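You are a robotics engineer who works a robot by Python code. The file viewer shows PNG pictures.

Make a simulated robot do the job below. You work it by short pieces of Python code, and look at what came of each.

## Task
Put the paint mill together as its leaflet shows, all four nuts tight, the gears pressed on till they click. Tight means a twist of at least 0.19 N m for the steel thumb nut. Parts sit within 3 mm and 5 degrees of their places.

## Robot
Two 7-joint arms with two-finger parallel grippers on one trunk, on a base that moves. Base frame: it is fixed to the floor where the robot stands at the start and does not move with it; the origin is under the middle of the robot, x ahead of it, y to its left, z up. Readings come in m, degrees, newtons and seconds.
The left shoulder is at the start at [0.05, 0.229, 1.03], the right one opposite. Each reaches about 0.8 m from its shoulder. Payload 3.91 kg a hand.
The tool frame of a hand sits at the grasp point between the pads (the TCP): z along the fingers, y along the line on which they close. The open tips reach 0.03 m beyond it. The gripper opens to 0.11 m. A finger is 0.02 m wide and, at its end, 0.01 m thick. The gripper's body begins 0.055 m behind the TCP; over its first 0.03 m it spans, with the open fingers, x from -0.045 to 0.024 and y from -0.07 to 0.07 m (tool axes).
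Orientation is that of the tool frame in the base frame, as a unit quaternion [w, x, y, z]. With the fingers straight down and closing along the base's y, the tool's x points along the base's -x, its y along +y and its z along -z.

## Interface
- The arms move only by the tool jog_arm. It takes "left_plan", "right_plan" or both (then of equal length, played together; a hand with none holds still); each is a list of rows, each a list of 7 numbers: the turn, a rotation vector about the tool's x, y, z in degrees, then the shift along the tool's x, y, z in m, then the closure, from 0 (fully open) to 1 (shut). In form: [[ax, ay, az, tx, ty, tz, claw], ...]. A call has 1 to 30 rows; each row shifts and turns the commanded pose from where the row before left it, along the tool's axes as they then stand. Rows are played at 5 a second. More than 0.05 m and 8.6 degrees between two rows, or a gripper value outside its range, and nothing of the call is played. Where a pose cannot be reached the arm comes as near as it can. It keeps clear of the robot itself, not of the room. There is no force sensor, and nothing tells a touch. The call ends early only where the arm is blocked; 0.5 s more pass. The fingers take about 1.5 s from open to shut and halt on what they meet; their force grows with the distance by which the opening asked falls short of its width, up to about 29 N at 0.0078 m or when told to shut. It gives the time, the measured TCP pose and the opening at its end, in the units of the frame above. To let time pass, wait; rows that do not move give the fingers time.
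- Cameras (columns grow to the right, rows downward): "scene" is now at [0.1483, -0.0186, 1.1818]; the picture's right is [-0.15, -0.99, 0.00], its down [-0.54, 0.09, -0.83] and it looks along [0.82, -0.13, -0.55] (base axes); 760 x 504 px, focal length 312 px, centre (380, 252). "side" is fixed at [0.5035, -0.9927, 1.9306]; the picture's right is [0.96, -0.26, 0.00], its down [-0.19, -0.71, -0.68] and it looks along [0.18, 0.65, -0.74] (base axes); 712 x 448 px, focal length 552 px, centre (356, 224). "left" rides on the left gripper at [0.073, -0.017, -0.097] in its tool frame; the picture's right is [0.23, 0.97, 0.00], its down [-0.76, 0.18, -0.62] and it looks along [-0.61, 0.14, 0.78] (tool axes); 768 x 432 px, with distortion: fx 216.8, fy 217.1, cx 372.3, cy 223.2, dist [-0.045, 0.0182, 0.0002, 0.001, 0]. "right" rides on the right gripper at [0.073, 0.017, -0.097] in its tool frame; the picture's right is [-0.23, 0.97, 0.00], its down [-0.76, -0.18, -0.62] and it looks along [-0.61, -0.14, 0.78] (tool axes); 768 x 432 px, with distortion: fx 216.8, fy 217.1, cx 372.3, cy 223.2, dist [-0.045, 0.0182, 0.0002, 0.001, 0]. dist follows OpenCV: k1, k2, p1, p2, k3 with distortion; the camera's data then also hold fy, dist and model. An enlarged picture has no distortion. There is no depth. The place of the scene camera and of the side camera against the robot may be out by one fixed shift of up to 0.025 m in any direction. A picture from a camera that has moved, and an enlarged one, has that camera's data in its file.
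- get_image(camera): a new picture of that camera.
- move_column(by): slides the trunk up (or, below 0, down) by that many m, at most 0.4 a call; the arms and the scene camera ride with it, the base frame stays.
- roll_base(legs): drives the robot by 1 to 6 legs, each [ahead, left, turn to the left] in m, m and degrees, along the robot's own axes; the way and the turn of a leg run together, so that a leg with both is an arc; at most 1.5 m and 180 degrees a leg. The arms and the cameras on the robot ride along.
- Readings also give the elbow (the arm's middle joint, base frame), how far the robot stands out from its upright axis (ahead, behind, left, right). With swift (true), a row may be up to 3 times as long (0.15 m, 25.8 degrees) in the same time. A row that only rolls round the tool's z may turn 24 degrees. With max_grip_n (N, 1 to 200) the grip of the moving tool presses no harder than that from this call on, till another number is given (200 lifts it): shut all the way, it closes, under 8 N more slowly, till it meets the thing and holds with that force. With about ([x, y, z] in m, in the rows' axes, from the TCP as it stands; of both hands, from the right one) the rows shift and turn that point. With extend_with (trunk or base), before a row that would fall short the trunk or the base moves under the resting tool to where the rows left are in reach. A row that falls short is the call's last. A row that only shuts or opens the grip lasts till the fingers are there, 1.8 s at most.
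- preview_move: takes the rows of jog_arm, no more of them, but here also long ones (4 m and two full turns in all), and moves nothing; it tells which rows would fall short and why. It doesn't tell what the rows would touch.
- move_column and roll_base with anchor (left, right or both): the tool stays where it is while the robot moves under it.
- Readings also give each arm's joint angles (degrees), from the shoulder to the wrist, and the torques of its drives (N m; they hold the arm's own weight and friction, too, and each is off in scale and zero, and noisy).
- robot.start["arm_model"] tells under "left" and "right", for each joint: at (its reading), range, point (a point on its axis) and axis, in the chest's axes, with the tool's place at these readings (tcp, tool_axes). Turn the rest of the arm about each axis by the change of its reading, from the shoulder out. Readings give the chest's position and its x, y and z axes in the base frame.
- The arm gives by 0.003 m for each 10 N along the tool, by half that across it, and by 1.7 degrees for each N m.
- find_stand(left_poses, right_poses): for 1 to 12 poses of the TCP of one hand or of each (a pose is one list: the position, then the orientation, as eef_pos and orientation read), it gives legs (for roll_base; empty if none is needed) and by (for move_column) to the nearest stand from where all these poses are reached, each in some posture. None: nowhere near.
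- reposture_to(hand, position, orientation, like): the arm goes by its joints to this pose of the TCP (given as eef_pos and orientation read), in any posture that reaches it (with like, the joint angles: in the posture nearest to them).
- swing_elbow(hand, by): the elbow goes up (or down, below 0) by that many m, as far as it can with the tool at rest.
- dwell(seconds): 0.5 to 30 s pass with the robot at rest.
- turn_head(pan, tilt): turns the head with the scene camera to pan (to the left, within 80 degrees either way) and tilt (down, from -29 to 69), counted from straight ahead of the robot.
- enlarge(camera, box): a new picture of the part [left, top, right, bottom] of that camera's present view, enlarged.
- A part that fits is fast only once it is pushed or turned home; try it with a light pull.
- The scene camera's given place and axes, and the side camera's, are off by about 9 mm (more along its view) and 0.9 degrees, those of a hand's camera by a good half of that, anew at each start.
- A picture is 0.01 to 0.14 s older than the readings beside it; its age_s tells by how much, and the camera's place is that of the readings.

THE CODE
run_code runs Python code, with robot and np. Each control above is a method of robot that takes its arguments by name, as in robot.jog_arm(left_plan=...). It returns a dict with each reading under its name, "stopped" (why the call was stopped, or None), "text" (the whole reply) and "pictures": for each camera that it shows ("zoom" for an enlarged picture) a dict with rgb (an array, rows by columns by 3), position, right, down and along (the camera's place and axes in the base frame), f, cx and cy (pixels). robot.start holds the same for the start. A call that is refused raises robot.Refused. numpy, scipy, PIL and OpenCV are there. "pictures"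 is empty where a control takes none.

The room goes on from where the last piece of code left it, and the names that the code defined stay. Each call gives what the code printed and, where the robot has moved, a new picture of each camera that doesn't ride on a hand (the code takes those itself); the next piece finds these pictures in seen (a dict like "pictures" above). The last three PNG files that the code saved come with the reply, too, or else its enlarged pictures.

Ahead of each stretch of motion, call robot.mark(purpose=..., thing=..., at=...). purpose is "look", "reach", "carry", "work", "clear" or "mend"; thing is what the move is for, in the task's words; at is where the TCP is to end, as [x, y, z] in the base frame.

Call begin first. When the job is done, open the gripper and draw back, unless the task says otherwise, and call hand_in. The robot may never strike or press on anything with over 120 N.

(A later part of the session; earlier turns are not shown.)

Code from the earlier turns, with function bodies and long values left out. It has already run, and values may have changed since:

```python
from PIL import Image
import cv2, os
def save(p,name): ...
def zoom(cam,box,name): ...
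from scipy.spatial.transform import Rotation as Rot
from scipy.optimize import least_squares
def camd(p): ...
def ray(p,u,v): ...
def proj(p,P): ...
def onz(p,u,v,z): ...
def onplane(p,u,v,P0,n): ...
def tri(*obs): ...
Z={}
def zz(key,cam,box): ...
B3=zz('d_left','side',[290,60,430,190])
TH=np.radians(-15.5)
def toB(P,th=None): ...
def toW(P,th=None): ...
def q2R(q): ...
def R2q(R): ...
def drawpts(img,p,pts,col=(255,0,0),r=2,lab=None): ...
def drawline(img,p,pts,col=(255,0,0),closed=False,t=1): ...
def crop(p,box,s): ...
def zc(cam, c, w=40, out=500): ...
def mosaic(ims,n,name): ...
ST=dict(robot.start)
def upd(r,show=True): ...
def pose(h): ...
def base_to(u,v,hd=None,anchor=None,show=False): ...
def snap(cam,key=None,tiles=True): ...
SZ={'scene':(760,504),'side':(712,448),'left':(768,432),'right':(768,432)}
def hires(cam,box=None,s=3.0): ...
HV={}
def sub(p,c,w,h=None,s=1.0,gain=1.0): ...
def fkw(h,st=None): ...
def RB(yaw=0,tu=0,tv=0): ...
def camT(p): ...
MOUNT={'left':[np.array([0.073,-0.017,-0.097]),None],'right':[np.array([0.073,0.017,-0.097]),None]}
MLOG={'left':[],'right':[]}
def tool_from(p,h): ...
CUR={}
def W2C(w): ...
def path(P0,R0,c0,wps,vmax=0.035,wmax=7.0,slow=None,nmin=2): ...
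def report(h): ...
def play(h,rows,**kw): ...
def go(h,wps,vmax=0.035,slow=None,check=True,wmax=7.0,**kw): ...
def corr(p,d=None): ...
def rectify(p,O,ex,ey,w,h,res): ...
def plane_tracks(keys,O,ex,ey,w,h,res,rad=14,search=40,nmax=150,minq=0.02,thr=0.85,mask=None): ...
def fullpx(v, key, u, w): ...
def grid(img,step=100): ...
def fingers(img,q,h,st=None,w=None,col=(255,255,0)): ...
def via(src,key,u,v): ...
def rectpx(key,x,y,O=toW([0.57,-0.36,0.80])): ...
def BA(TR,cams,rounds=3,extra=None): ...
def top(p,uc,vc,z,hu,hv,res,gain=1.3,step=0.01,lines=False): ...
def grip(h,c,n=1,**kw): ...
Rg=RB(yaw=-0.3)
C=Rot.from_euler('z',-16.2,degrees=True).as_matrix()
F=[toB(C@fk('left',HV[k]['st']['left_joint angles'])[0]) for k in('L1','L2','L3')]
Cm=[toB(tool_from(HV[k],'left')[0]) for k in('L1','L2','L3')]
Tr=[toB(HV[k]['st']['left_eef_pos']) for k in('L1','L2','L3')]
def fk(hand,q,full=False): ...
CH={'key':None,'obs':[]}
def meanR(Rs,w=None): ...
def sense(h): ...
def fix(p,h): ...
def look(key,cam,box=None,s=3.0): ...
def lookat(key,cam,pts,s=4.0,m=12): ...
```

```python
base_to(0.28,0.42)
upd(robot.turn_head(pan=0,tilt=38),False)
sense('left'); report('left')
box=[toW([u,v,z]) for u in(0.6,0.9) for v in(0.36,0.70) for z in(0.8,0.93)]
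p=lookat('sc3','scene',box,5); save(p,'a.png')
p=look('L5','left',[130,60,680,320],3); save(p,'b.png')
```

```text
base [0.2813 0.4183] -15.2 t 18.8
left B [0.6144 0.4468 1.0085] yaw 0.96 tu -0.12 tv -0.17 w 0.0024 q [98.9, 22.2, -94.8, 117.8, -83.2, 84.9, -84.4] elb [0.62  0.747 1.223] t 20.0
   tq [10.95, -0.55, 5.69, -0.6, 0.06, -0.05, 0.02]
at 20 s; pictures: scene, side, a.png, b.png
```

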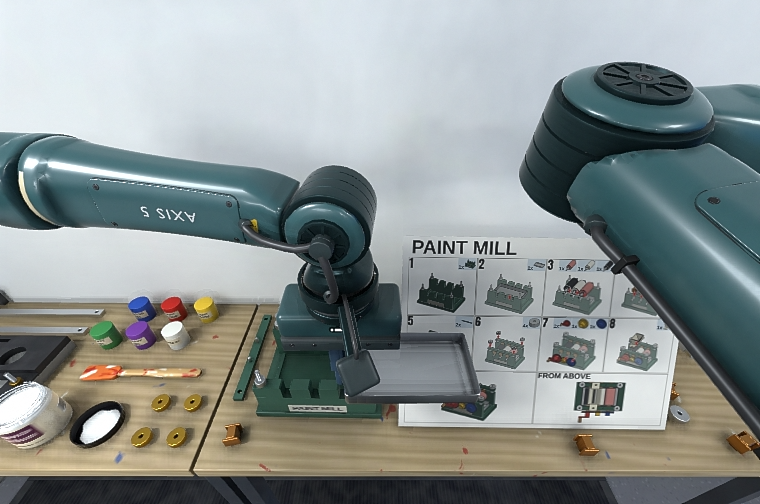

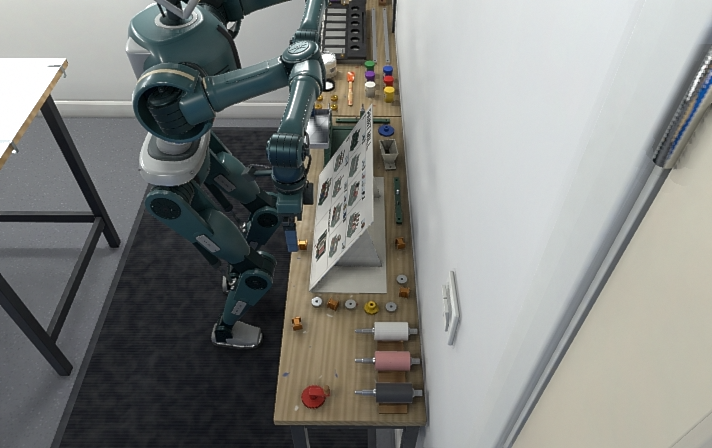

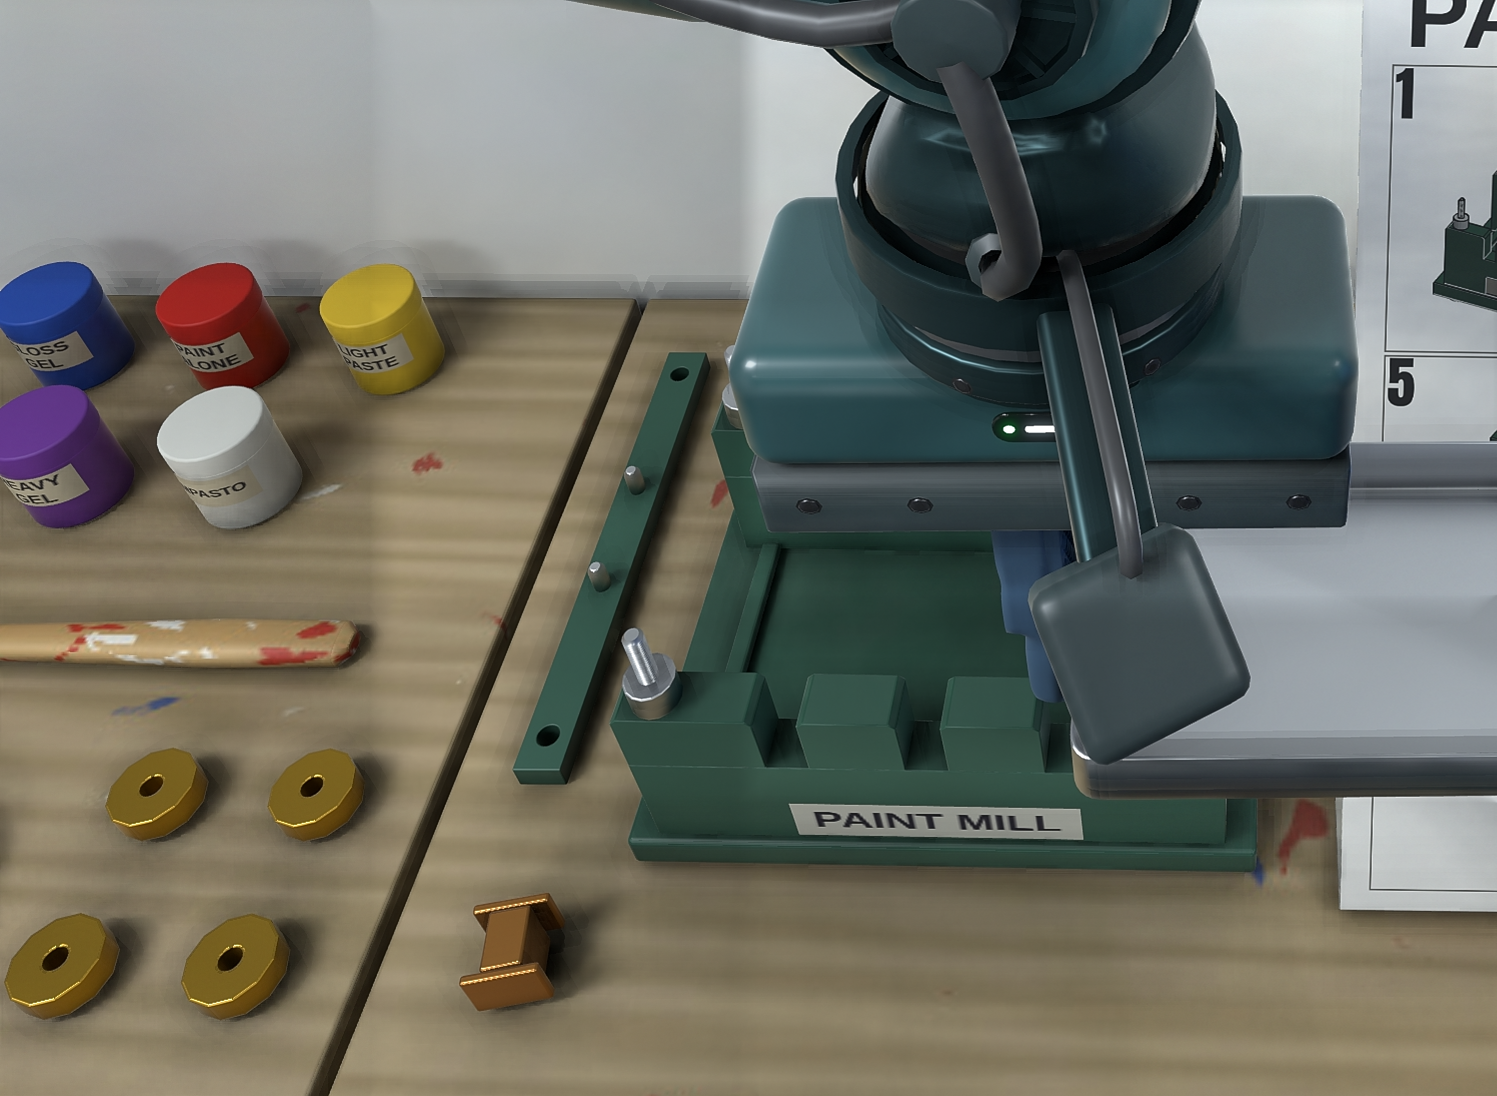

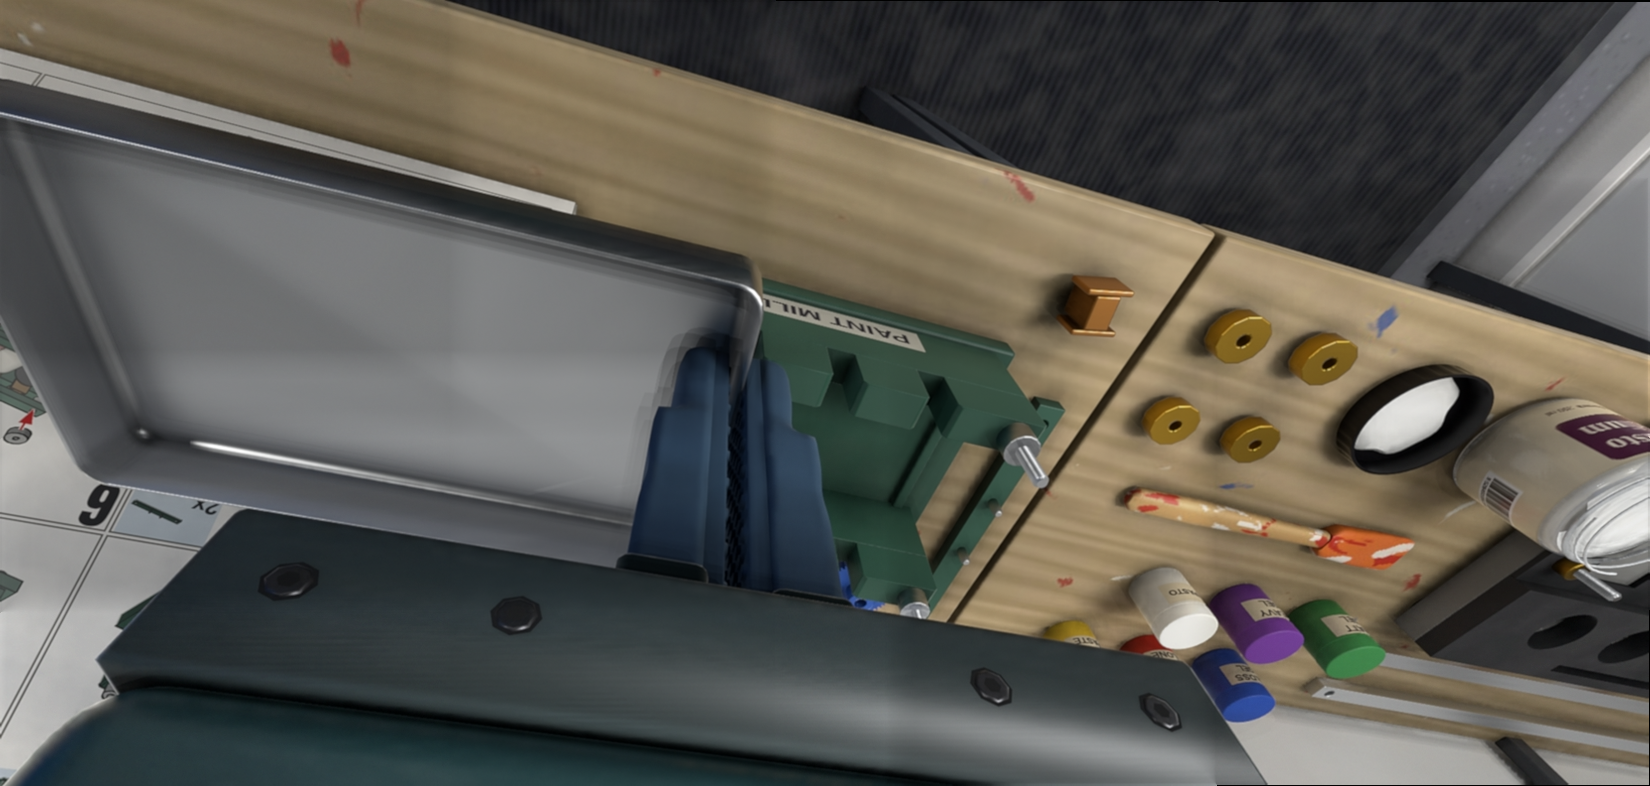

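```python
a,b=corr(HV['L5']),corr(HV['sc3']); B3c=corr(dict(B3,cam='side'))
for n,pa,pb in[('studFL top',(1041,480),(631,635)),('plate FL top',(1013,353),(629,843)),('leaflet BL',(576,214),(1340,910)),('brass1',(1243,341),(231,958)),('brass2',(1329,363),(55,957))]:
    X,e=tri((a,*pa),(b,*pb)); print(n,toB(X),e)
print('studFL side',toB(tri((a,1041,480),(B3c,248,152))[0]),tri((a,1041,480),(B3c,248,152))[1])
for n,u,v,z in[('plate FR',1256,853,0.812),('plate FL',629,843,0.812),('table back',640,300,0.7985),('table back',130,296,0.7985)]: print(n,toB(onz(b,u,v,z)))
for n,u,v in[('FL',248,152),('FR',239,260),('BL',365,153)]: print(n,toB(onz(B3c,u,v,0.92)))
```

```text
studFL top [0.6563 0.5799 0.9197] [0.0005 0.0005]
plate FL top [0.6473 0.6011 0.8182] [0.0002 0.0002]
leaflet BL [0.6479 0.3746 0.7745] [0.0009 0.0009]
brass1 [0.6131 0.7078 0.8188] [0.0004 0.0004]
brass2 [0.6131 0.7601 0.8179] [0.0001 0.0001]
studFL side [0.6576 0.5821 0.917 ] [0.0004 0.0004]
plate FR [0.6482 0.4037 0.812 ]
plate FL [0.65   0.6033 0.812 ]
table back [0.8943 0.6786 0.7985]
table back [0.8941 0.9057 0.7985]
FL [0.6581 0.5785 0.92  ]
FR [0.657  0.4262 0.92  ]
BL [0.7626 0.5776 0.92  ]
at 20 s; pictures: none, as the robot has not moved
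```

```python
go('left',[(toW([0.64,0.555,1.0]),RB(),None),(toW([0.697,0.577,0.972]),RB(),None)],vmax=0.03)
p=look('L6','left',[130,40,520,280],4); save(p,'b.png')
p=lookat('sc4','scene',[toW([u,v,z]) for u in(0.63,0.9) for v in(0.38,0.66) for z in(0.8,0.93)],6,m=2); save(p,'a.png')
```

```text
left B [0.6954 0.5784 0.9723] yaw -0.13 tu -0.01 tv -0.13 w 0.0024 q [94.9, 43.5, -99.0, 112.1, -88.6, 83.5, -112.2] elb [0.565 0.847 1.198] t 21.9
   tq [11.6, -0.5, 5.71, 0.3, -0.03, -0.11, 0.09]
   rows 7 err mm [-1.57  1.42  0.33] deg [ 0.05  0.13 -0.13]
at 22 s; pictures: scene, side, b.png, a.png
```

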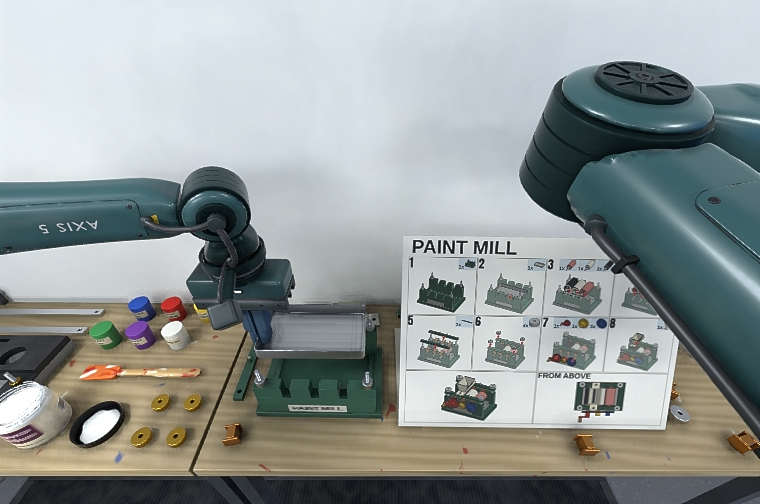

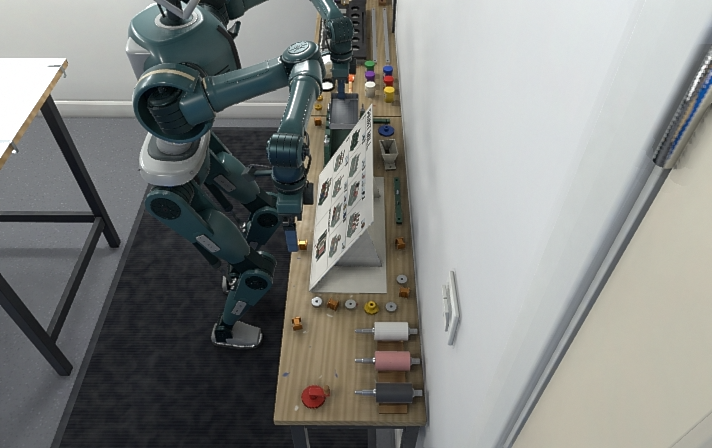

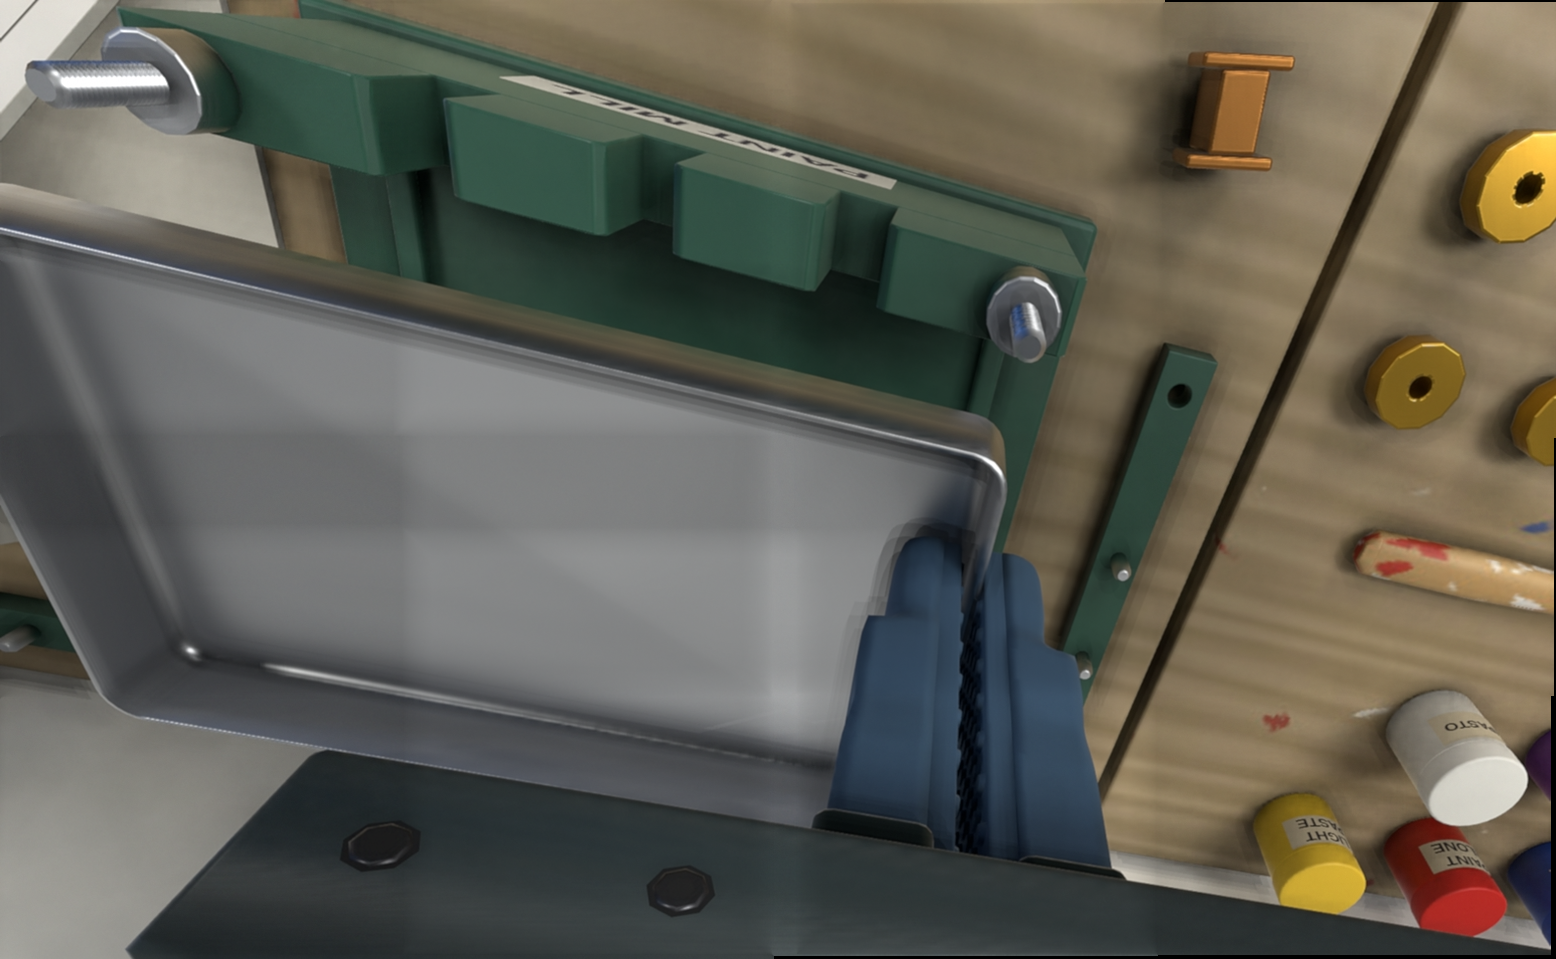

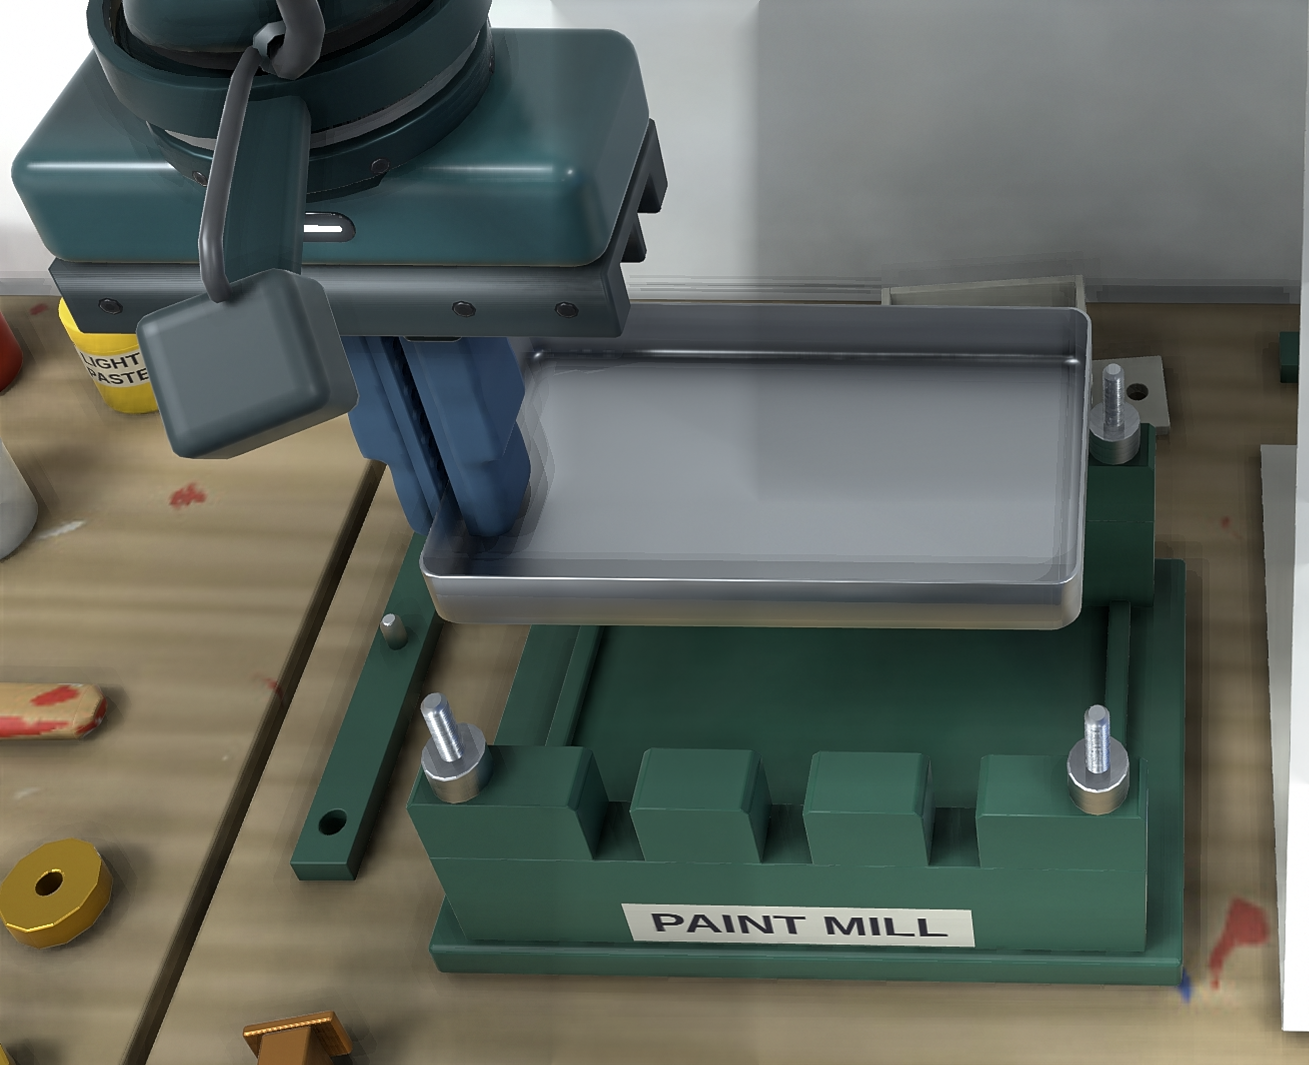

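```python
I3=np.eye(3)
def Box(lo,hi,edges=True): lo=np.array(lo,float); hi=np.array(hi,float); return dict(t='b',c=(lo+hi)/2,h=np.abs(hi-lo)/2,R=I3,e=edges)
def Cyl(a,b,r,edges=True):
    a=np.array(a,float); b=np.array(b,float); z=(b-a)/np.linalg.norm(b-a); x=np.cross(z,[0,1,0] if abs(z[1])<0.9 else [1,0,0]); x/=np.linalg.norm(x)
    return dict(t='c',c=(a+b)/2,h=np.array([r,r,np.linalg.norm(b-a)/2]),R=np.stack([x,np.cross(z,x),z],1),e=edges)
def place(pr,P,R,edges=None): return [dict(q,c=P+R@q['c'],R=R@q['R'],e=q['e'] if edges is None else edges) for q in pr]
def counts(pr,ds): return [[max(2,int(2*q['h'][i]/ds)) for i in range(3)] for q in pr]
def samples(pr,cam,cn):
    Xs=[];Ts=[];Id=[]
    for k,(q,n) in enumerate(zip(pr,cn)):
        if not q['e']: continue
        h=q['h']; X=[];T=[]
        if q['t']=='b':
            for i in range(3):
                j,l=(i+1)%3,(i+2)%3; s=(np.arange(n[i])+.5)/n[i]*2-1; s=s*(1-min(0.3,0.001/h[i]))
                for a in(-1,1):
                    for b in(-1,1):
                        x=np.zeros((n[i],3)); x[:,i]=s*h[i]; x[:,j]=a*h[j]; x[:,l]=b*h[l]; X.append(x); T.append(np.tile(I3[i],(n[i],1)))
        else:
            m=max(16,n[0]*3); an=np.arange(m)*2*np.pi/m
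            for a in(-1,1): X.append(np.stack([h[0]*np.cos(an),h[0]*np.sin(an),np.full(m,a*h[2])],1)); T.append(np.stack([-np.sin(an),np.cos(an),0*an],1))
            o=q['R'].T@(cam-q['c']); ph=np.arctan2(o[1],o[0]); al=np.arccos(min(1,h[0]/np.hypot(o[0],o[1]))); m=max(4,n[2]); s=((np.arange(m)+.5)/m*2-1)*h[2]*0.9
            for a in(-1,1): X.append(np.stack([np.full(m,h[0]*np.cos(ph+a*al)),np.full(m,h[0]*np.sin(ph+a*al)),s],1)); T.append(np.tile(I3[2],(m,1)))
        X=np.concatenate(X); Xs.append(X@q['R'].T+q['c']); Ts.append(np.concatenate(T)@q['R'].T); Id.append(np.full(len(X),k))
    return np.concatenate(Xs),np.concatenate(Ts),np.concatenate(Id)
def hidden(X,cam,pr,eps=0.0002):
    hid=np.zeros(len(X),bool)
    for q in pr:
        o=q['R'].T@(cam-q['c']); d=(X-cam)@q['R']; h=np.maximum(q['h']-eps,1e-5); d=np.where(np.abs(d)<1e-12,1e-12,d)
        t1=(-h-o)/d; t2=(h-o)/d; lo=np.minimum(t1,t2); hi=np.maximum(t1,t2)
        if q['t']=='b': a=lo.max(1); b=hi.min(1)
        else:
            A=d[:,0]**2+d[:,1]**2; B=o[0]*d[:,0]+o[1]*d[:,1]; D=B*B-A*(o[0]**2+o[1]**2-h[0]**2); s=np.sqrt(np.maximum(D,0))
            a=np.maximum((-B-s)/A,lo[:,2]); b=np.where(D>0,np.minimum((-B+s)/A,hi[:,2]),-1)
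        hid|=(a<b)&(a<1)&(b>0)
    return hid
def seam(X,Id,pr):
    """edge points that lie on another part's flat face, flush with it"""
    out=np.zeros(len(X),bool)
    for k,q in enumerate(pr):
        if q['t']!='b' or not q['e']: continue
        L=np.abs((X-q['c'])@q['R'])-q['h']; out|=(Id!=k)&(L.max(1)<1e-5)&((np.abs(L)<1e-5).sum(1)>=2)
    return out
def hand_prims(h,P,R,w,m=0.0012):
    s=-1 if h=='left' else 1
    pr=[Box([-.024-m,-.0565-m,-.115],[.024+m,.0565+m,-.055+m]),Box([-.046,-.02,-.12],[-.02,.02,-.068]),Cyl([0,0,-.23],[0,0,-.11],.038)]
    for g in(-1,1):
        pr+=[Box([-.01-m,g*(w/2-m),0],[.01+m,g*(w/2+.01+m),.03+m]),Box([-.01-m,g*(w/2-m),-.04],[.01+m,g*(w/2+.015+m),.002+m]),Box([-.013-m,g*(w/2-m),-.056],[.013+m,g*(w/2+.017+m),-.038])]
    return place(pr,P,R,False)
def cam_prims(h,P,R):
    Rc=MOUNT[h][1]; return place(place([Box([-.016,-.016,-.026],[.016,.016,-0.001]),],MOUNT[h][0],Rc)+[Cyl(MOUNT[h][0]-0.012*Rc[:,2],[0.03,0,-0.14],0.007)],P,R,False)
def edge_search(p,uv,n,rng,along=4):
    if 'lab' not in p['raw']:
        g=(p['rgb'].astype(np.float32)/255)**0.6; p['raw']['lab']=cv2.GaussianBlur(g,(0,0),0.8)
    im=p['raw']['lab']; t=np.stack([-n[:,1],n[:,0]],1); s=np.arange(-rng-2,rng+2.01,0.5); prof=0
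    for a in np.linspace(-along,along,5):
        Q=(uv[:,None]+n[:,None]*s[None,:,None]+t[:,None]*a).astype(np.float32); prof=prof+cv2.remap(im,Q[...,0],Q[...,1],cv2.INTER_LINEAR,borderMode=cv2.BORDER_REPLICATE)/5
    g=np.linalg.norm(prof[:,4:]-prof[:,:-4],axis=2); s=s[2:-2]; sc=np.sqrt(g)*np.exp(-0.5*(s/(rng*0.8))**2)
    pk=np.zeros_like(g,bool); pk[:,1:-1]=(g[:,1:-1]>=g[:,2:])&(g[:,1:-1]>=g[:,:-2]); sc=sc*pk
    i=sc.argmax(1).clip(1,len(s)-2); r=np.arange(len(i)); a,b,c=g[r,i-1],g[r,i],g[r,i+1]
    return s[i]+0.25*(a-c)/np.minimum(a-2*b+c,-1e-9)*pk[r,i],b*pk[r,i]
def shiftcam(p,d):
    c,Rc=camT(p); R2=Rot.from_rotvec(d[:3]).as_matrix()@Rc; o=dict(p); o.update(position=c+d[3:],right=R2[:,0],down=R2[:,1],along=R2[:,2]); return o
def efit(model,par,free,views,occ=None,vfree=None,rngs=(3,2,1.2,0.8,0.6),ds=0.002,gmin=0.012,quiet=False):
    """model(par)->primitives; free: {name:prior sigma}; views: corrected pictures; vfree: {index:(sig rot,sig pos)}; rngs in mm"""
    par=dict(par); par0=dict(par); names=list(free); vfree=vfree or {}; occ=occ or [[] for _ in views]; vi=list(vfree)
    x=np.r_[[par[k] for k in names],np.zeros(6*len(vi))]; x0=x.copy(); sig=np.r_[[free[k] for k in names],np.concatenate([[vfree[i][0]]*3+[vfree[i][1]]*3 for i in vi]) if vi else []]
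    cn=counts(model(par),ds)
    def setup(x):
        pr=model({**par,**dict(zip(names,x))}); V=[shiftcam(v,x[len(names)+6*vi.index(i):][:6]) if i in vi else v for i,v in enumerate(views)]; return pr,V
    for rg in rngs:
        pr,V=setup(x); M=[]
        for v,oc in zip(V,occ):
            X,T,Id=samples(pr,v['position'],cn); ok=~hidden(X,v['position'],pr+oc)&~seam(X,Id,pr); dep=(X-v['position'])@v['along']; ok&=dep>0.02
            uv=proj(v,X); t=proj(v,X+T*1e-4)-uv; tl=np.linalg.norm(t,axis=1); sc=v['f']/np.maximum(dep,0.02); ok&=tl>0.15e-4*sc
            H,W=v['rgb'].shape[:2]; ok&=(uv[:,0]>8)&(uv[:,1]>8)&(uv[:,0]<W-8)&(uv[:,1]<H-8)
            id_=np.where(ok)[0]; n=np.stack([-t[id_,1],t[id_,0]],1)/tl[id_,None]
            if len(id_)==0: M.append((id_,n,np.zeros((0,2)),np.zeros(0),np.zeros(0))); continue
            off,g=edge_search(v,uv[id_],n,max(2.0,round(rg*1e-3*np.median(sc[id_]))))
            k=g>gmin; M.append((id_[k],n[k],(uv[id_]+n*off[:,None])[k],np.minimum(1,np.sqrt(g[k]/0.05)),sc[id_][k]))
        def res(x):
            pr,V=setup(x); r=[]
            for v,(id_,n,tg,w,sc) in zip(V,M):
                X=samples(pr,v['position'],cn)[0][id_]; r.append(((proj(v,X)-tg)*n).sum(1)/sc)
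            return np.concatenate(r)
        w0=np.concatenate([m[3] for m in M]); r=res(x); J=np.stack([(res(x+1e-6*np.eye(len(x))[j])-r)/1e-6 for j in range(len(x))],1); dx=np.zeros(len(x))
        for it in range(15):
            rr=r+J@dx; w=w0/(1+(rr/max(rg*0.3e-3,0.0002))**2)/0.0008**2
            Hh=J.T@(J*w[:,None])+np.diag(1/sig**2); dx=-np.linalg.solve(Hh,J.T@(w*r)+(x-x0)/sig**2)
        x=x+dx
    sd=np.sqrt(np.diag(np.linalg.inv(Hh))); pr,V=setup(x); par.update(zip(names,map(float,x)))
    if not quiet:
        print('  '.join(f'{k} {par[k]*1000:.2f}±{s*1000:.2f}' for k,s in zip(names,sd)),'| n',[len(m[0]) for m in M],'med mm',round(float(np.median(np.abs(rr)))*1000,3))
        for j,i in enumerate(vi): d=x[len(names)+6*j:][:6]; print('  view',i,np.degrees(d[:3]).round(2),(toB(d[3:])*1000).round(2))
    return par,V
def overlay(v,pr,occ=[],col=(255,60,255),gain=1.4,crop=True,maxw=1200,extra=None,pad=40):
    X,T,Id=samples(pr,v['position'],counts(pr,0.001)); ok=~hidden(X,v['position'],pr+occ)&(((X-v['position'])@v['along'])>0.02); uv=proj(v,X[ok]); H,W=v['rgb'].shape[:2]
    uv=uv[(uv[:,0]>0)&(uv[:,1]>0)&(uv[:,0]<W)&(uv[:,1]<H)]
    lo,hi=(np.maximum(uv.min(0)-pad,0),np.minimum(uv.max(0)+pad,[W,H])) if crop and len(uv) else (np.zeros(2),np.array([W,H]))
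    s=min(maxw/(hi-lo)[0],maxw*0.75/(hi-lo)[1],3); q=sub(v,(lo+hi)/2,*(hi-lo),s,gain); img=q['rgb'].copy(); Z['ov']=q
    for u,w in proj(q,X[ok]):
        if 0<u<5000 and 0<w<5000: cv2.circle(img,(int(u*16),int(w*16)),12,col,-1,cv2.LINE_AA,4)
    if extra: extra(img,q)
    return Image.fromarray(img)
TZ=0.7985
FR=dict(u=0.7095,v=0.503,z=TZ,yaw=0.0,sa=0.0525,sb=0.0765,zs=0.1205,zc=0.100,zt=0.090,zb=0.064,ct=0.009,cl=0.087,p=0.042,sw=0.0063,pa=0.064,pb=0.099,zp=0.014,z0=0.004,ri=0.077,ro=0.082,zr=0.018,rs=0.003,rc=0.007)
def fpose(F): return toW([F['u'],F['v'],F['z']]),Rot.from_euler('z',TH+F['yaw']).as_matrix()
def frame_local(F):
    pr=[Box([-F['pa'],-F['pb'],F['z0']],[F['pa'],F['pb'],F['zp']])]
    for g in(-1,1):
        a0,a1=g*F['sa']-F['ct'],g*F['sa']+F['ct']; pr.append(Box([a0,-F['cl'],F['zp']],[a1,F['cl'],F['zb']]))
        e=[-F['cl'],-F['p']-F['sw'],-F['p']+F['sw'],-F['sw'],F['sw'],F['p']-F['sw'],F['p']+F['sw'],F['cl']]
        for i in range(4): pr.append(Box([a0,e[2*i],F['zb']],[a1,e[2*i+1],F['zt']]))
        for s in(-1,1):
            pr.append(Cyl([g*F['sa'],s*F['sb'],F['zt']],[g*F['sa'],s*F['sb'],F['zc']],F['rc'])); pr.append(Cyl([g*F['sa'],s*F['sb'],F['zc']],[g*F['sa'],s*F['sb'],F['zs']],F['rs']))
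        pr.append(Box([-F['sa']+F['ct'],g*F['ri'],F['zp']],[F['sa']-F['ct'],g*F['ro'],F['zr']]))
    return pr
def frame_model(F): return place(frame_local(F),*fpose(F))
def FW(a,b,z,F=None):
    P,R=fpose(F or FR); return P+R@np.array([a,b,z])
# first a fit to hand-read corners
pts={'sc4':[(lambda F:(-F['sa'],F['sb'],F['zs']),433,699),(lambda F:(-F['sa'],-F['sb'],F['zs']),1097,711),(lambda F:(F['sa'],-F['sb'],F['zs']),1113,369),
 (lambda F:(-F['sa'],F['sb'],F['zc']),454,749),(lambda F:(-F['sa'],-F['sb'],F['zc']),1098,766),(lambda F:(F['sa'],-F['sb'],F['zc']),1115,416),
 (lambda F:(-F['sa']-F['ct'],F['p']+F['sw'],F['zb']),594,860),(lambda F:(-F['sa']-F['ct'],F['p']-F['sw'],F['zb']),644,861),(lambda F:(-F['sa']-F['ct'],-F['p']+F['sw'],F['zb']),930,865),(lambda F:(-F['sa']-F['ct'],-F['p']-F['sw'],F['zb']),979,866),
 (lambda F:(-F['sa']+F['ct'],-F['p']+F['sw'],F['zb']),932,808),(lambda F:(-F['sa']-F['ct'],F['cl'],F['zt']),407,806),(lambda F:(-F['sa']-F['ct'],-F['cl'],F['zt']),1147,818),(lambda F:(-F['sa']-F['ct'],-F['cl'],F['zp']),1145,951),(lambda F:(-F['sa']-F['ct'],F['cl'],F['zp']),468,939),
 (lambda F:(-F['pa'],F['pb'],F['zp']),429,946),(lambda F:(-F['pa'],-F['pb'],F['zp']),1184,958),(lambda F:(F['pa'],-F['pb'],F['zp']),1185,560),(lambda F:(-F['pa'],-F['pb'],F['z0']),1182,985),(lambda F:(F['sa']-F['ct'],-F['cl'],F['zp']),1153,604),(lambda F:(F['sa']-F['ct'],-F['cl'],F['zt']),1156,466),(lambda F:(F['sa']+F['ct'],-F['cl'],F['zt']),1156,425),
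 (lambda F:(F['sa']-F['ct'],-F['ri'],F['zr']),1110,600),(lambda F:(F['sa']-F['ct'],-F['ro'],F['zr']),1131,600)],
 'L6':[(lambda F:(-F['sa'],F['sb'],F['zs']),1029,348),(lambda F:(-F['sa'],-F['sb'],F['zs']),41,80),(lambda F:(-F['sa'],F['sb'],F['zc']),1023,317),(lambda F:(-F['sa'],-F['sb'],F['zc']),152,81),
 (lambda F:(-F['sa']-F['ct'],-F['p']+F['sw'],F['zt']),444,98),(lambda F:(-F['sa']+F['ct'],-F['p']+F['sw'],F['zt']),455,199),(lambda F:(-F['sa']-F['ct'],-F['sw'],F['zt']),598,141),(lambda F:(-F['sa']+F['ct'],-F['sw'],F['zt']),600,237),(lambda F:(-F['sa']-F['ct'],F['sw'],F['zt']),675,163),(lambda F:(-F['sa']+F['ct'],F['sw'],F['zt']),673,256),
 (lambda F:(-F['sa']+F['ct'],F['p']-F['sw'],F['zt']),812,292),(lambda F:(-F['sa']+F['ct'],F['p']+F['sw'],F['zt']),877,308),(lambda F:(-F['sa']-F['ct'],F['cl'],F['zt']),1086,277),(lambda F:(-F['sa']-F['ct'],-F['cl'],F['zt']),116,8),(lambda F:(-F['pa'],F['pb'],F['zp']),1097,229),
 (lambda F:(-F['sa']-F['ct'],-F['p']-F['sw'],F['zb']),436,75),(lambda F:(-F['sa']-F['ct'],-F['p']+F['sw'],F['zb']),498,93),(lambda F:(-F['sa']-F['ct'],F['p']-F['sw'],F['zb']),837,191),(lambda F:(-F['sa']-F['ct'],F['p']+F['sw'],F['zb']),897,207)],
 'L5':[(lambda F:(-F['sa'],F['sb'],F['zs']),1041,480),(lambda F:(-F['pa'],F['pb'],F['zp']),1013,353),(lambda F:(F['sa']-F['ct'],F['cl'],F['zt']),935,599)]}
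names=[k for k in FR if k not in('z','rs','rc')]
def res(x):
    F={**FR,**dict(zip(names,x))}; r=[]
    for k in pts:
        v=corr(HV[k]); v=shiftcam(v,x[-6:]) if k=='sc4' else v
        X=np.array([FW(*f(F),F) for f,_,_ in pts[k]]); r+=list(((proj(v,X)-np.array([q[1:] for q in pts[k]]))/2).ravel())
    return np.r_[r,(x[:len(names)]-[FR[k] for k in names])/0.01,x[-6:]/[.004,.004,.004,.003,.003,.003]]
s=least_squares(res,np.r_[[FR[k] for k in names],np.zeros(6)],x_scale=1e-3); FR.update(zip(names,map(float,s.x))); dsc=s.x[-6:]
print({k:round(v*1000,1) for k,v in FR.items()},dsc,np.abs(s.fun).max(),np.std(s.fun))
```

```text
{'u': 709.8, 'v': 503.6, 'z': 798.5, 'yaw': -12.9, 'sa': 52.7, 'sb': 78.0, 'zs': 118.5, 'zc': 96.6, 'zt': 85.5, 'zb': 61.0, 'ct': 7.8, 'cl': 89.4, 'p': 41.7, 'sw': 6.7, 'pa': 62.1, 'pb': 99.4, 'zp': 17.9, 'z0': 3.6, 'ri': 76.1, 'ro': 82.5, 'zr': 20.2, 'rs': 3.0, 'rc': 7.0} [-0.     -0.0016 -0.0003 -0.0011  0.0014 -0.0001] 4.735102895942987 0.8810687142654994
at 22 s; pictures: none, as the robot has not moved
```

```python
def tray_local(t=0.0015,L=0.075,W=0.042,H=0.020,edges=True):
    # walls only over their straight runs (the corners are round); origin at the middle of the underside
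    c=0.006
    return [Box([-W,-L+c,0.0],[-W+t,L-c,H],edges),Box([W-t,-L+c,0.0],[W,L-c,H],edges),Box([-W+c,-L,0.0],[W-c,-L+t,H],edges),Box([-W+c,L-t,0.0],[W-c,L,H],edges),Box([-W,-L,0],[W,L,0.002],False)]
def rpose(Q): return toW([Q['u'],Q['v'],Q['z']]),Rot.from_euler('z',TH).as_matrix()@Rot.from_euler('xyz',[Q.get('rx',0),Q.get('ry',0),Q.get('yaw',0)]).as_matrix()
def handocc(v,h='left'):
    P,R=tool_from(v['raw'],h); return hand_prims(h,P,R,v['st'][h+'_gripper_width'])
def trayocc(P,R,m=0.002): return place([Box([-0.0545-m,-0.149-m,0.0155-m],[0.0295+m,0.001+m,0.0365+m])],P,R,False)
P6,R6=CUR['left']; P5,R5=tool_from(HV['L5'],'left')
vs=[corr(HV['L6']),corr(HV['L5']),shiftcam(corr(HV['sc4']),dsc),shiftcam(corr(HV['sc3']),dsc)]
oc=[handocc(vs[0])+trayocc(P6,R6),handocc(vs[1])+trayocc(P5,R5),handocc(vs[0])+trayocc(P6,R6)+cam_prims('left',P6,R6),handocc(vs[1])+trayocc(P5,R5)+cam_prims('left',P5,R5)]
free={k:0.002 for k in FR if k!='z'}; free['yaw']=0.01
FR2,V=efit(frame_model,FR,free,vs,oc,{1:(0.002,0.0007),2:(0.003,0.002),3:(0.003,0.002)},rngs=(1.5,1.2,1,0.8,0.6))
overlay(V[0],frame_model(FR2),oc[0],maxw=1400).save('a.png'); overlay(V[2],frame_model(FR2),oc[2]).save('b.png')
```

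```text
u 709.53±0.21  v 503.61±0.15  yaw -12.30±0.57  sa 52.16±0.13  sb 78.09±0.18  zs 116.89±0.45  zc 96.41±0.47  zt 85.41±0.47  zb 60.90±0.55  ct 7.92±0.04  cl 89.81±0.21  p 41.99±0.11  sw 6.56±0.05  pa 61.47±0.16  pb 99.59±0.23  zp 17.98±0.62  z0 2.08±0.68  ri 75.32±0.19  ro 82.68±0.21  zr 23.51±0.64  rs 2.86±0.06  rc 7.38±0.06 | n [948, 741, 1362, 859] med mm 0.122
  view 1 [ 0.02 -0.03  0.05] [-0.11 -0.16 -0.35]
  view 2 [0.11 0.03 0.  ] [ 0.58 -1.04 -0.3 ]
  view 3 [ 0.07  0.01 -0.01] [ 0.24 -0.72 -0.1 ]
at 22 s; pictures: a.png, b.png
```

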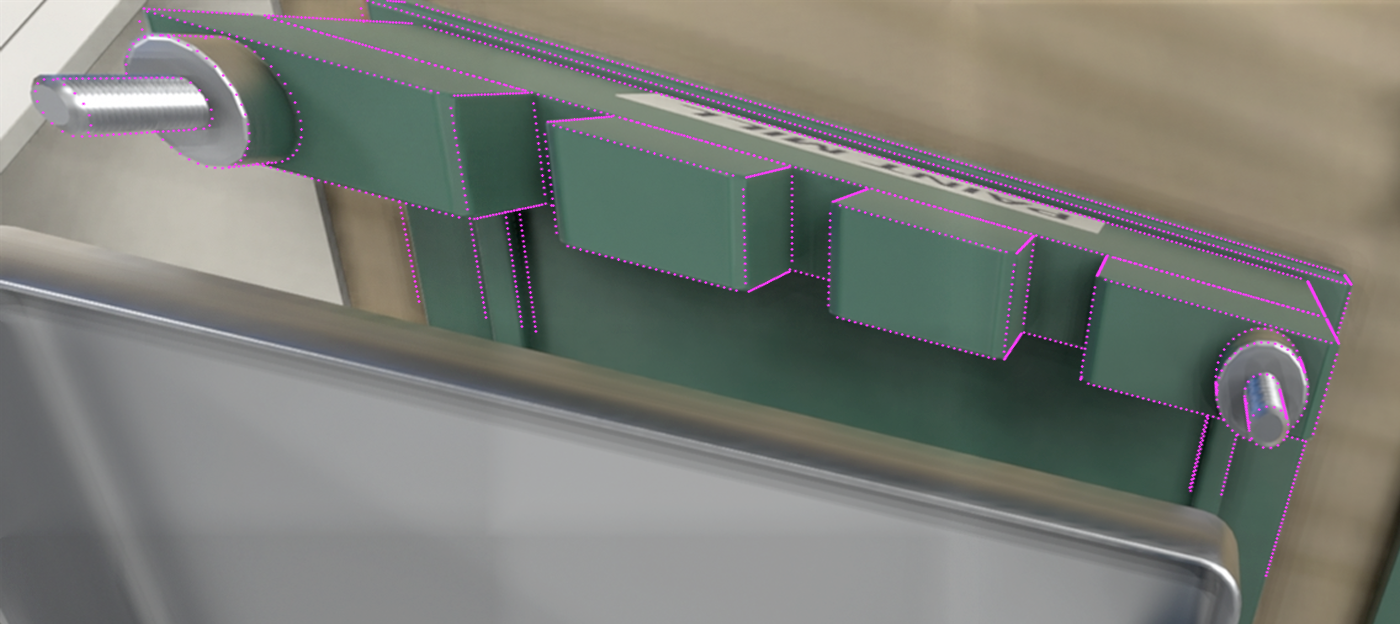

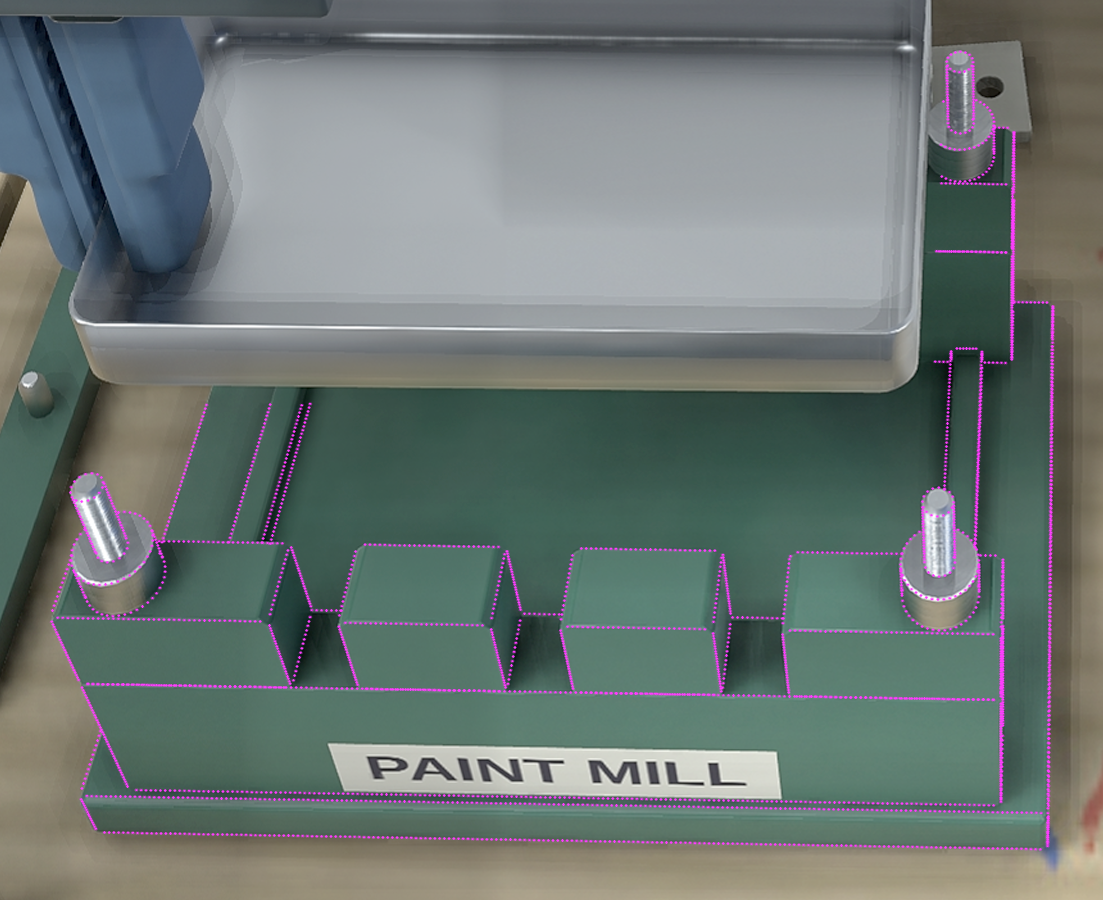

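```python
FR.update(FR2); FR.update(sa=0.052,sb=0.078,p=0.042,ct=0.008,cl=0.090,pa=0.0617,pb=0.0997)
def rim_model(Q):
    W,L,H,c=Q['W'],Q['L'],0.020,0.008; t=0.0002
    return place([Box([-W,-L+c,H-t],[-W+t,L-c,H]),Box([W-t,-L+c,H-t],[W,L-c,H]),Box([-W+c,-L,H-t],[W-c,-L+t,H]),Box([-W+c,L-t,H-t],[W-c,L,H])],*rpose(Q))
b=toB(P6); Q=dict(u=b[0]+0.0127,v=b[1]-0.074,z=b[2]-0.0365,yaw=0,rx=0,ry=0,W=0.042,L=0.075)
Q2,V2=efit(rim_model,Q,dict(u=.002,v=.002,z=.002,yaw=.02,rx=.03,ry=.02,W=.0005,L=.0005),[V[0],V[2]],[handocc(vs[0]),handocc(vs[0])+cam_prims('left',P6,R6)],rngs=(3,2,1.5,1,0.7))
mosaic([overlay(V2[0],rim_model(Q2),maxw=800),overlay(V2[1],rim_model(Q2),maxw=800)],2,'a.png')
```

```text
u 706.36±0.15  v 504.77±0.10  z 936.44±0.24  yaw 5.01±2.01  rx 22.33±3.52  ry -16.91±6.10  W 41.52±0.19  L 75.15±0.10 | n [366, 620] med mm 0.141
at 22 s; pictures: a.png
```

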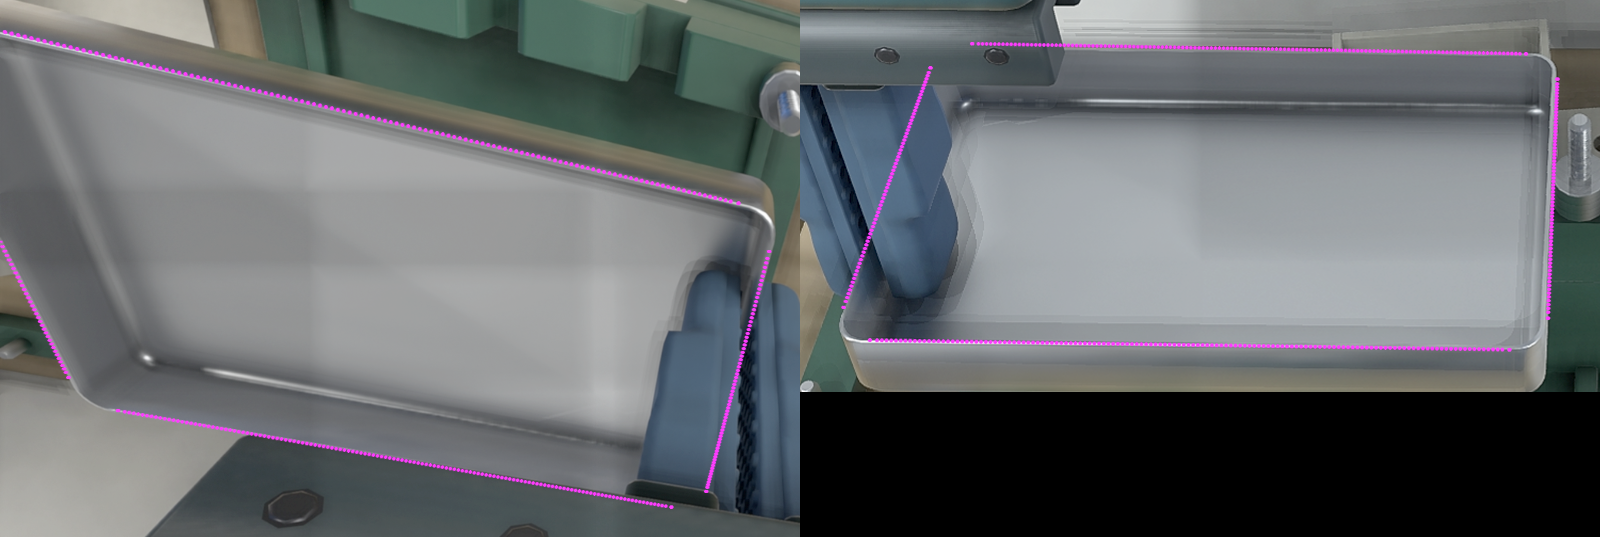

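```python
def carry_pose(obj,tgt,hand):
    """hand pose that puts the held thing (pose obj now) at tgt"""
    (Po,Ro),(Pt,Rt),(Ph,Rh)=obj,tgt,hand; D=Rt@Ro.T; return Pt+D@(Ph-Po),D@Rh
def inhand(obj,hand): return hand[1].T@(obj[0]-hand[0]),hand[1].T@obj[1]
def held(rel,hand): return hand[0]+hand[1]@rel[0],hand[1]@rel[1]
def Qof(P,R,**kw):
    b=toB(P); e=Rot.from_matrix(Rot.from_euler('z',-TH).as_matrix()@R).as_euler('xyz'); return dict(u=b[0],v=b[1],z=b[2],rx=e[0],ry=e[1],yaw=e[2],**kw)
Qn=dict(Q2,ry=-0.008); rel=inhand(rpose(Qn),CUR['left'])
def tray_t(z): return carry_pose(held(rel,CUR['left']),rpose(dict(u=FR['u'],v=FR['v'],z=z,yaw=FR['yaw'],rx=0.008,ry=-0.003)),CUR['left'])
a=tray_t(0.924); b=tray_t(0.892)
go('left',[(*a,None),(*b,None)],vmax=0.012)
def fitframe(key,occ_extra=[],h='left',rngs=(2.5,1.5,1,0.7,0.5),extra=None,free=None):
    v=corr(HV[key]); oc=handocc(v,h)+occ_extra
    F,_=efit(frame_model,FR,free or dict(u=.003,v=.003,z=.002,yaw=.005),[v],[oc],rngs=rngs); return F,v,oc
look('L7','left',[60,20,500,270],3)
P,R=CUR['left']; F,v,oc=fitframe('L7',trayocc(P,R,0.003))
Q3,_=efit(rim_model,Qof(*held(rel,CUR['left']),W=.0416,L=.0751),dict(u=.002,v=.002,z=.0005,yaw=.02,rx=.01,ry=.005),[v],[handocc(v)],rngs=(1.5,1,0.7))
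overlay(v,frame_model(F)+rim_model(Q3),handocc(v),maxw=1300).save('a.png')
```

```text
left B [0.7018 0.5773 0.9266] yaw -0.77 tu 0.78 tv -0.30 w 0.0024 q [89.6, 42.5, -101.1, 109.4, -93.5, 78.7, -113.9] elb [0.569 0.843 1.173] t 23.3
   tq [11.74, -0.79, 5.45, 0.67, -0.03, -0.09, 0.1]
   rows 5 err mm [ 1.78 -0.66 -0.25] deg [-0.01 -0.13  0.35]
u 709.42±0.04  v 503.49±0.07  z 798.01±0.17  yaw -10.82±0.60 | n [902] med mm 0.146
u 711.68±0.17  v 503.70±0.16  z 891.85±0.38  yaw -3.88±2.23  rx 6.41±5.65  ry -9.13±3.17 | n [451] med mm 0.118
at 23 s; pictures: scene, side, a.png
```

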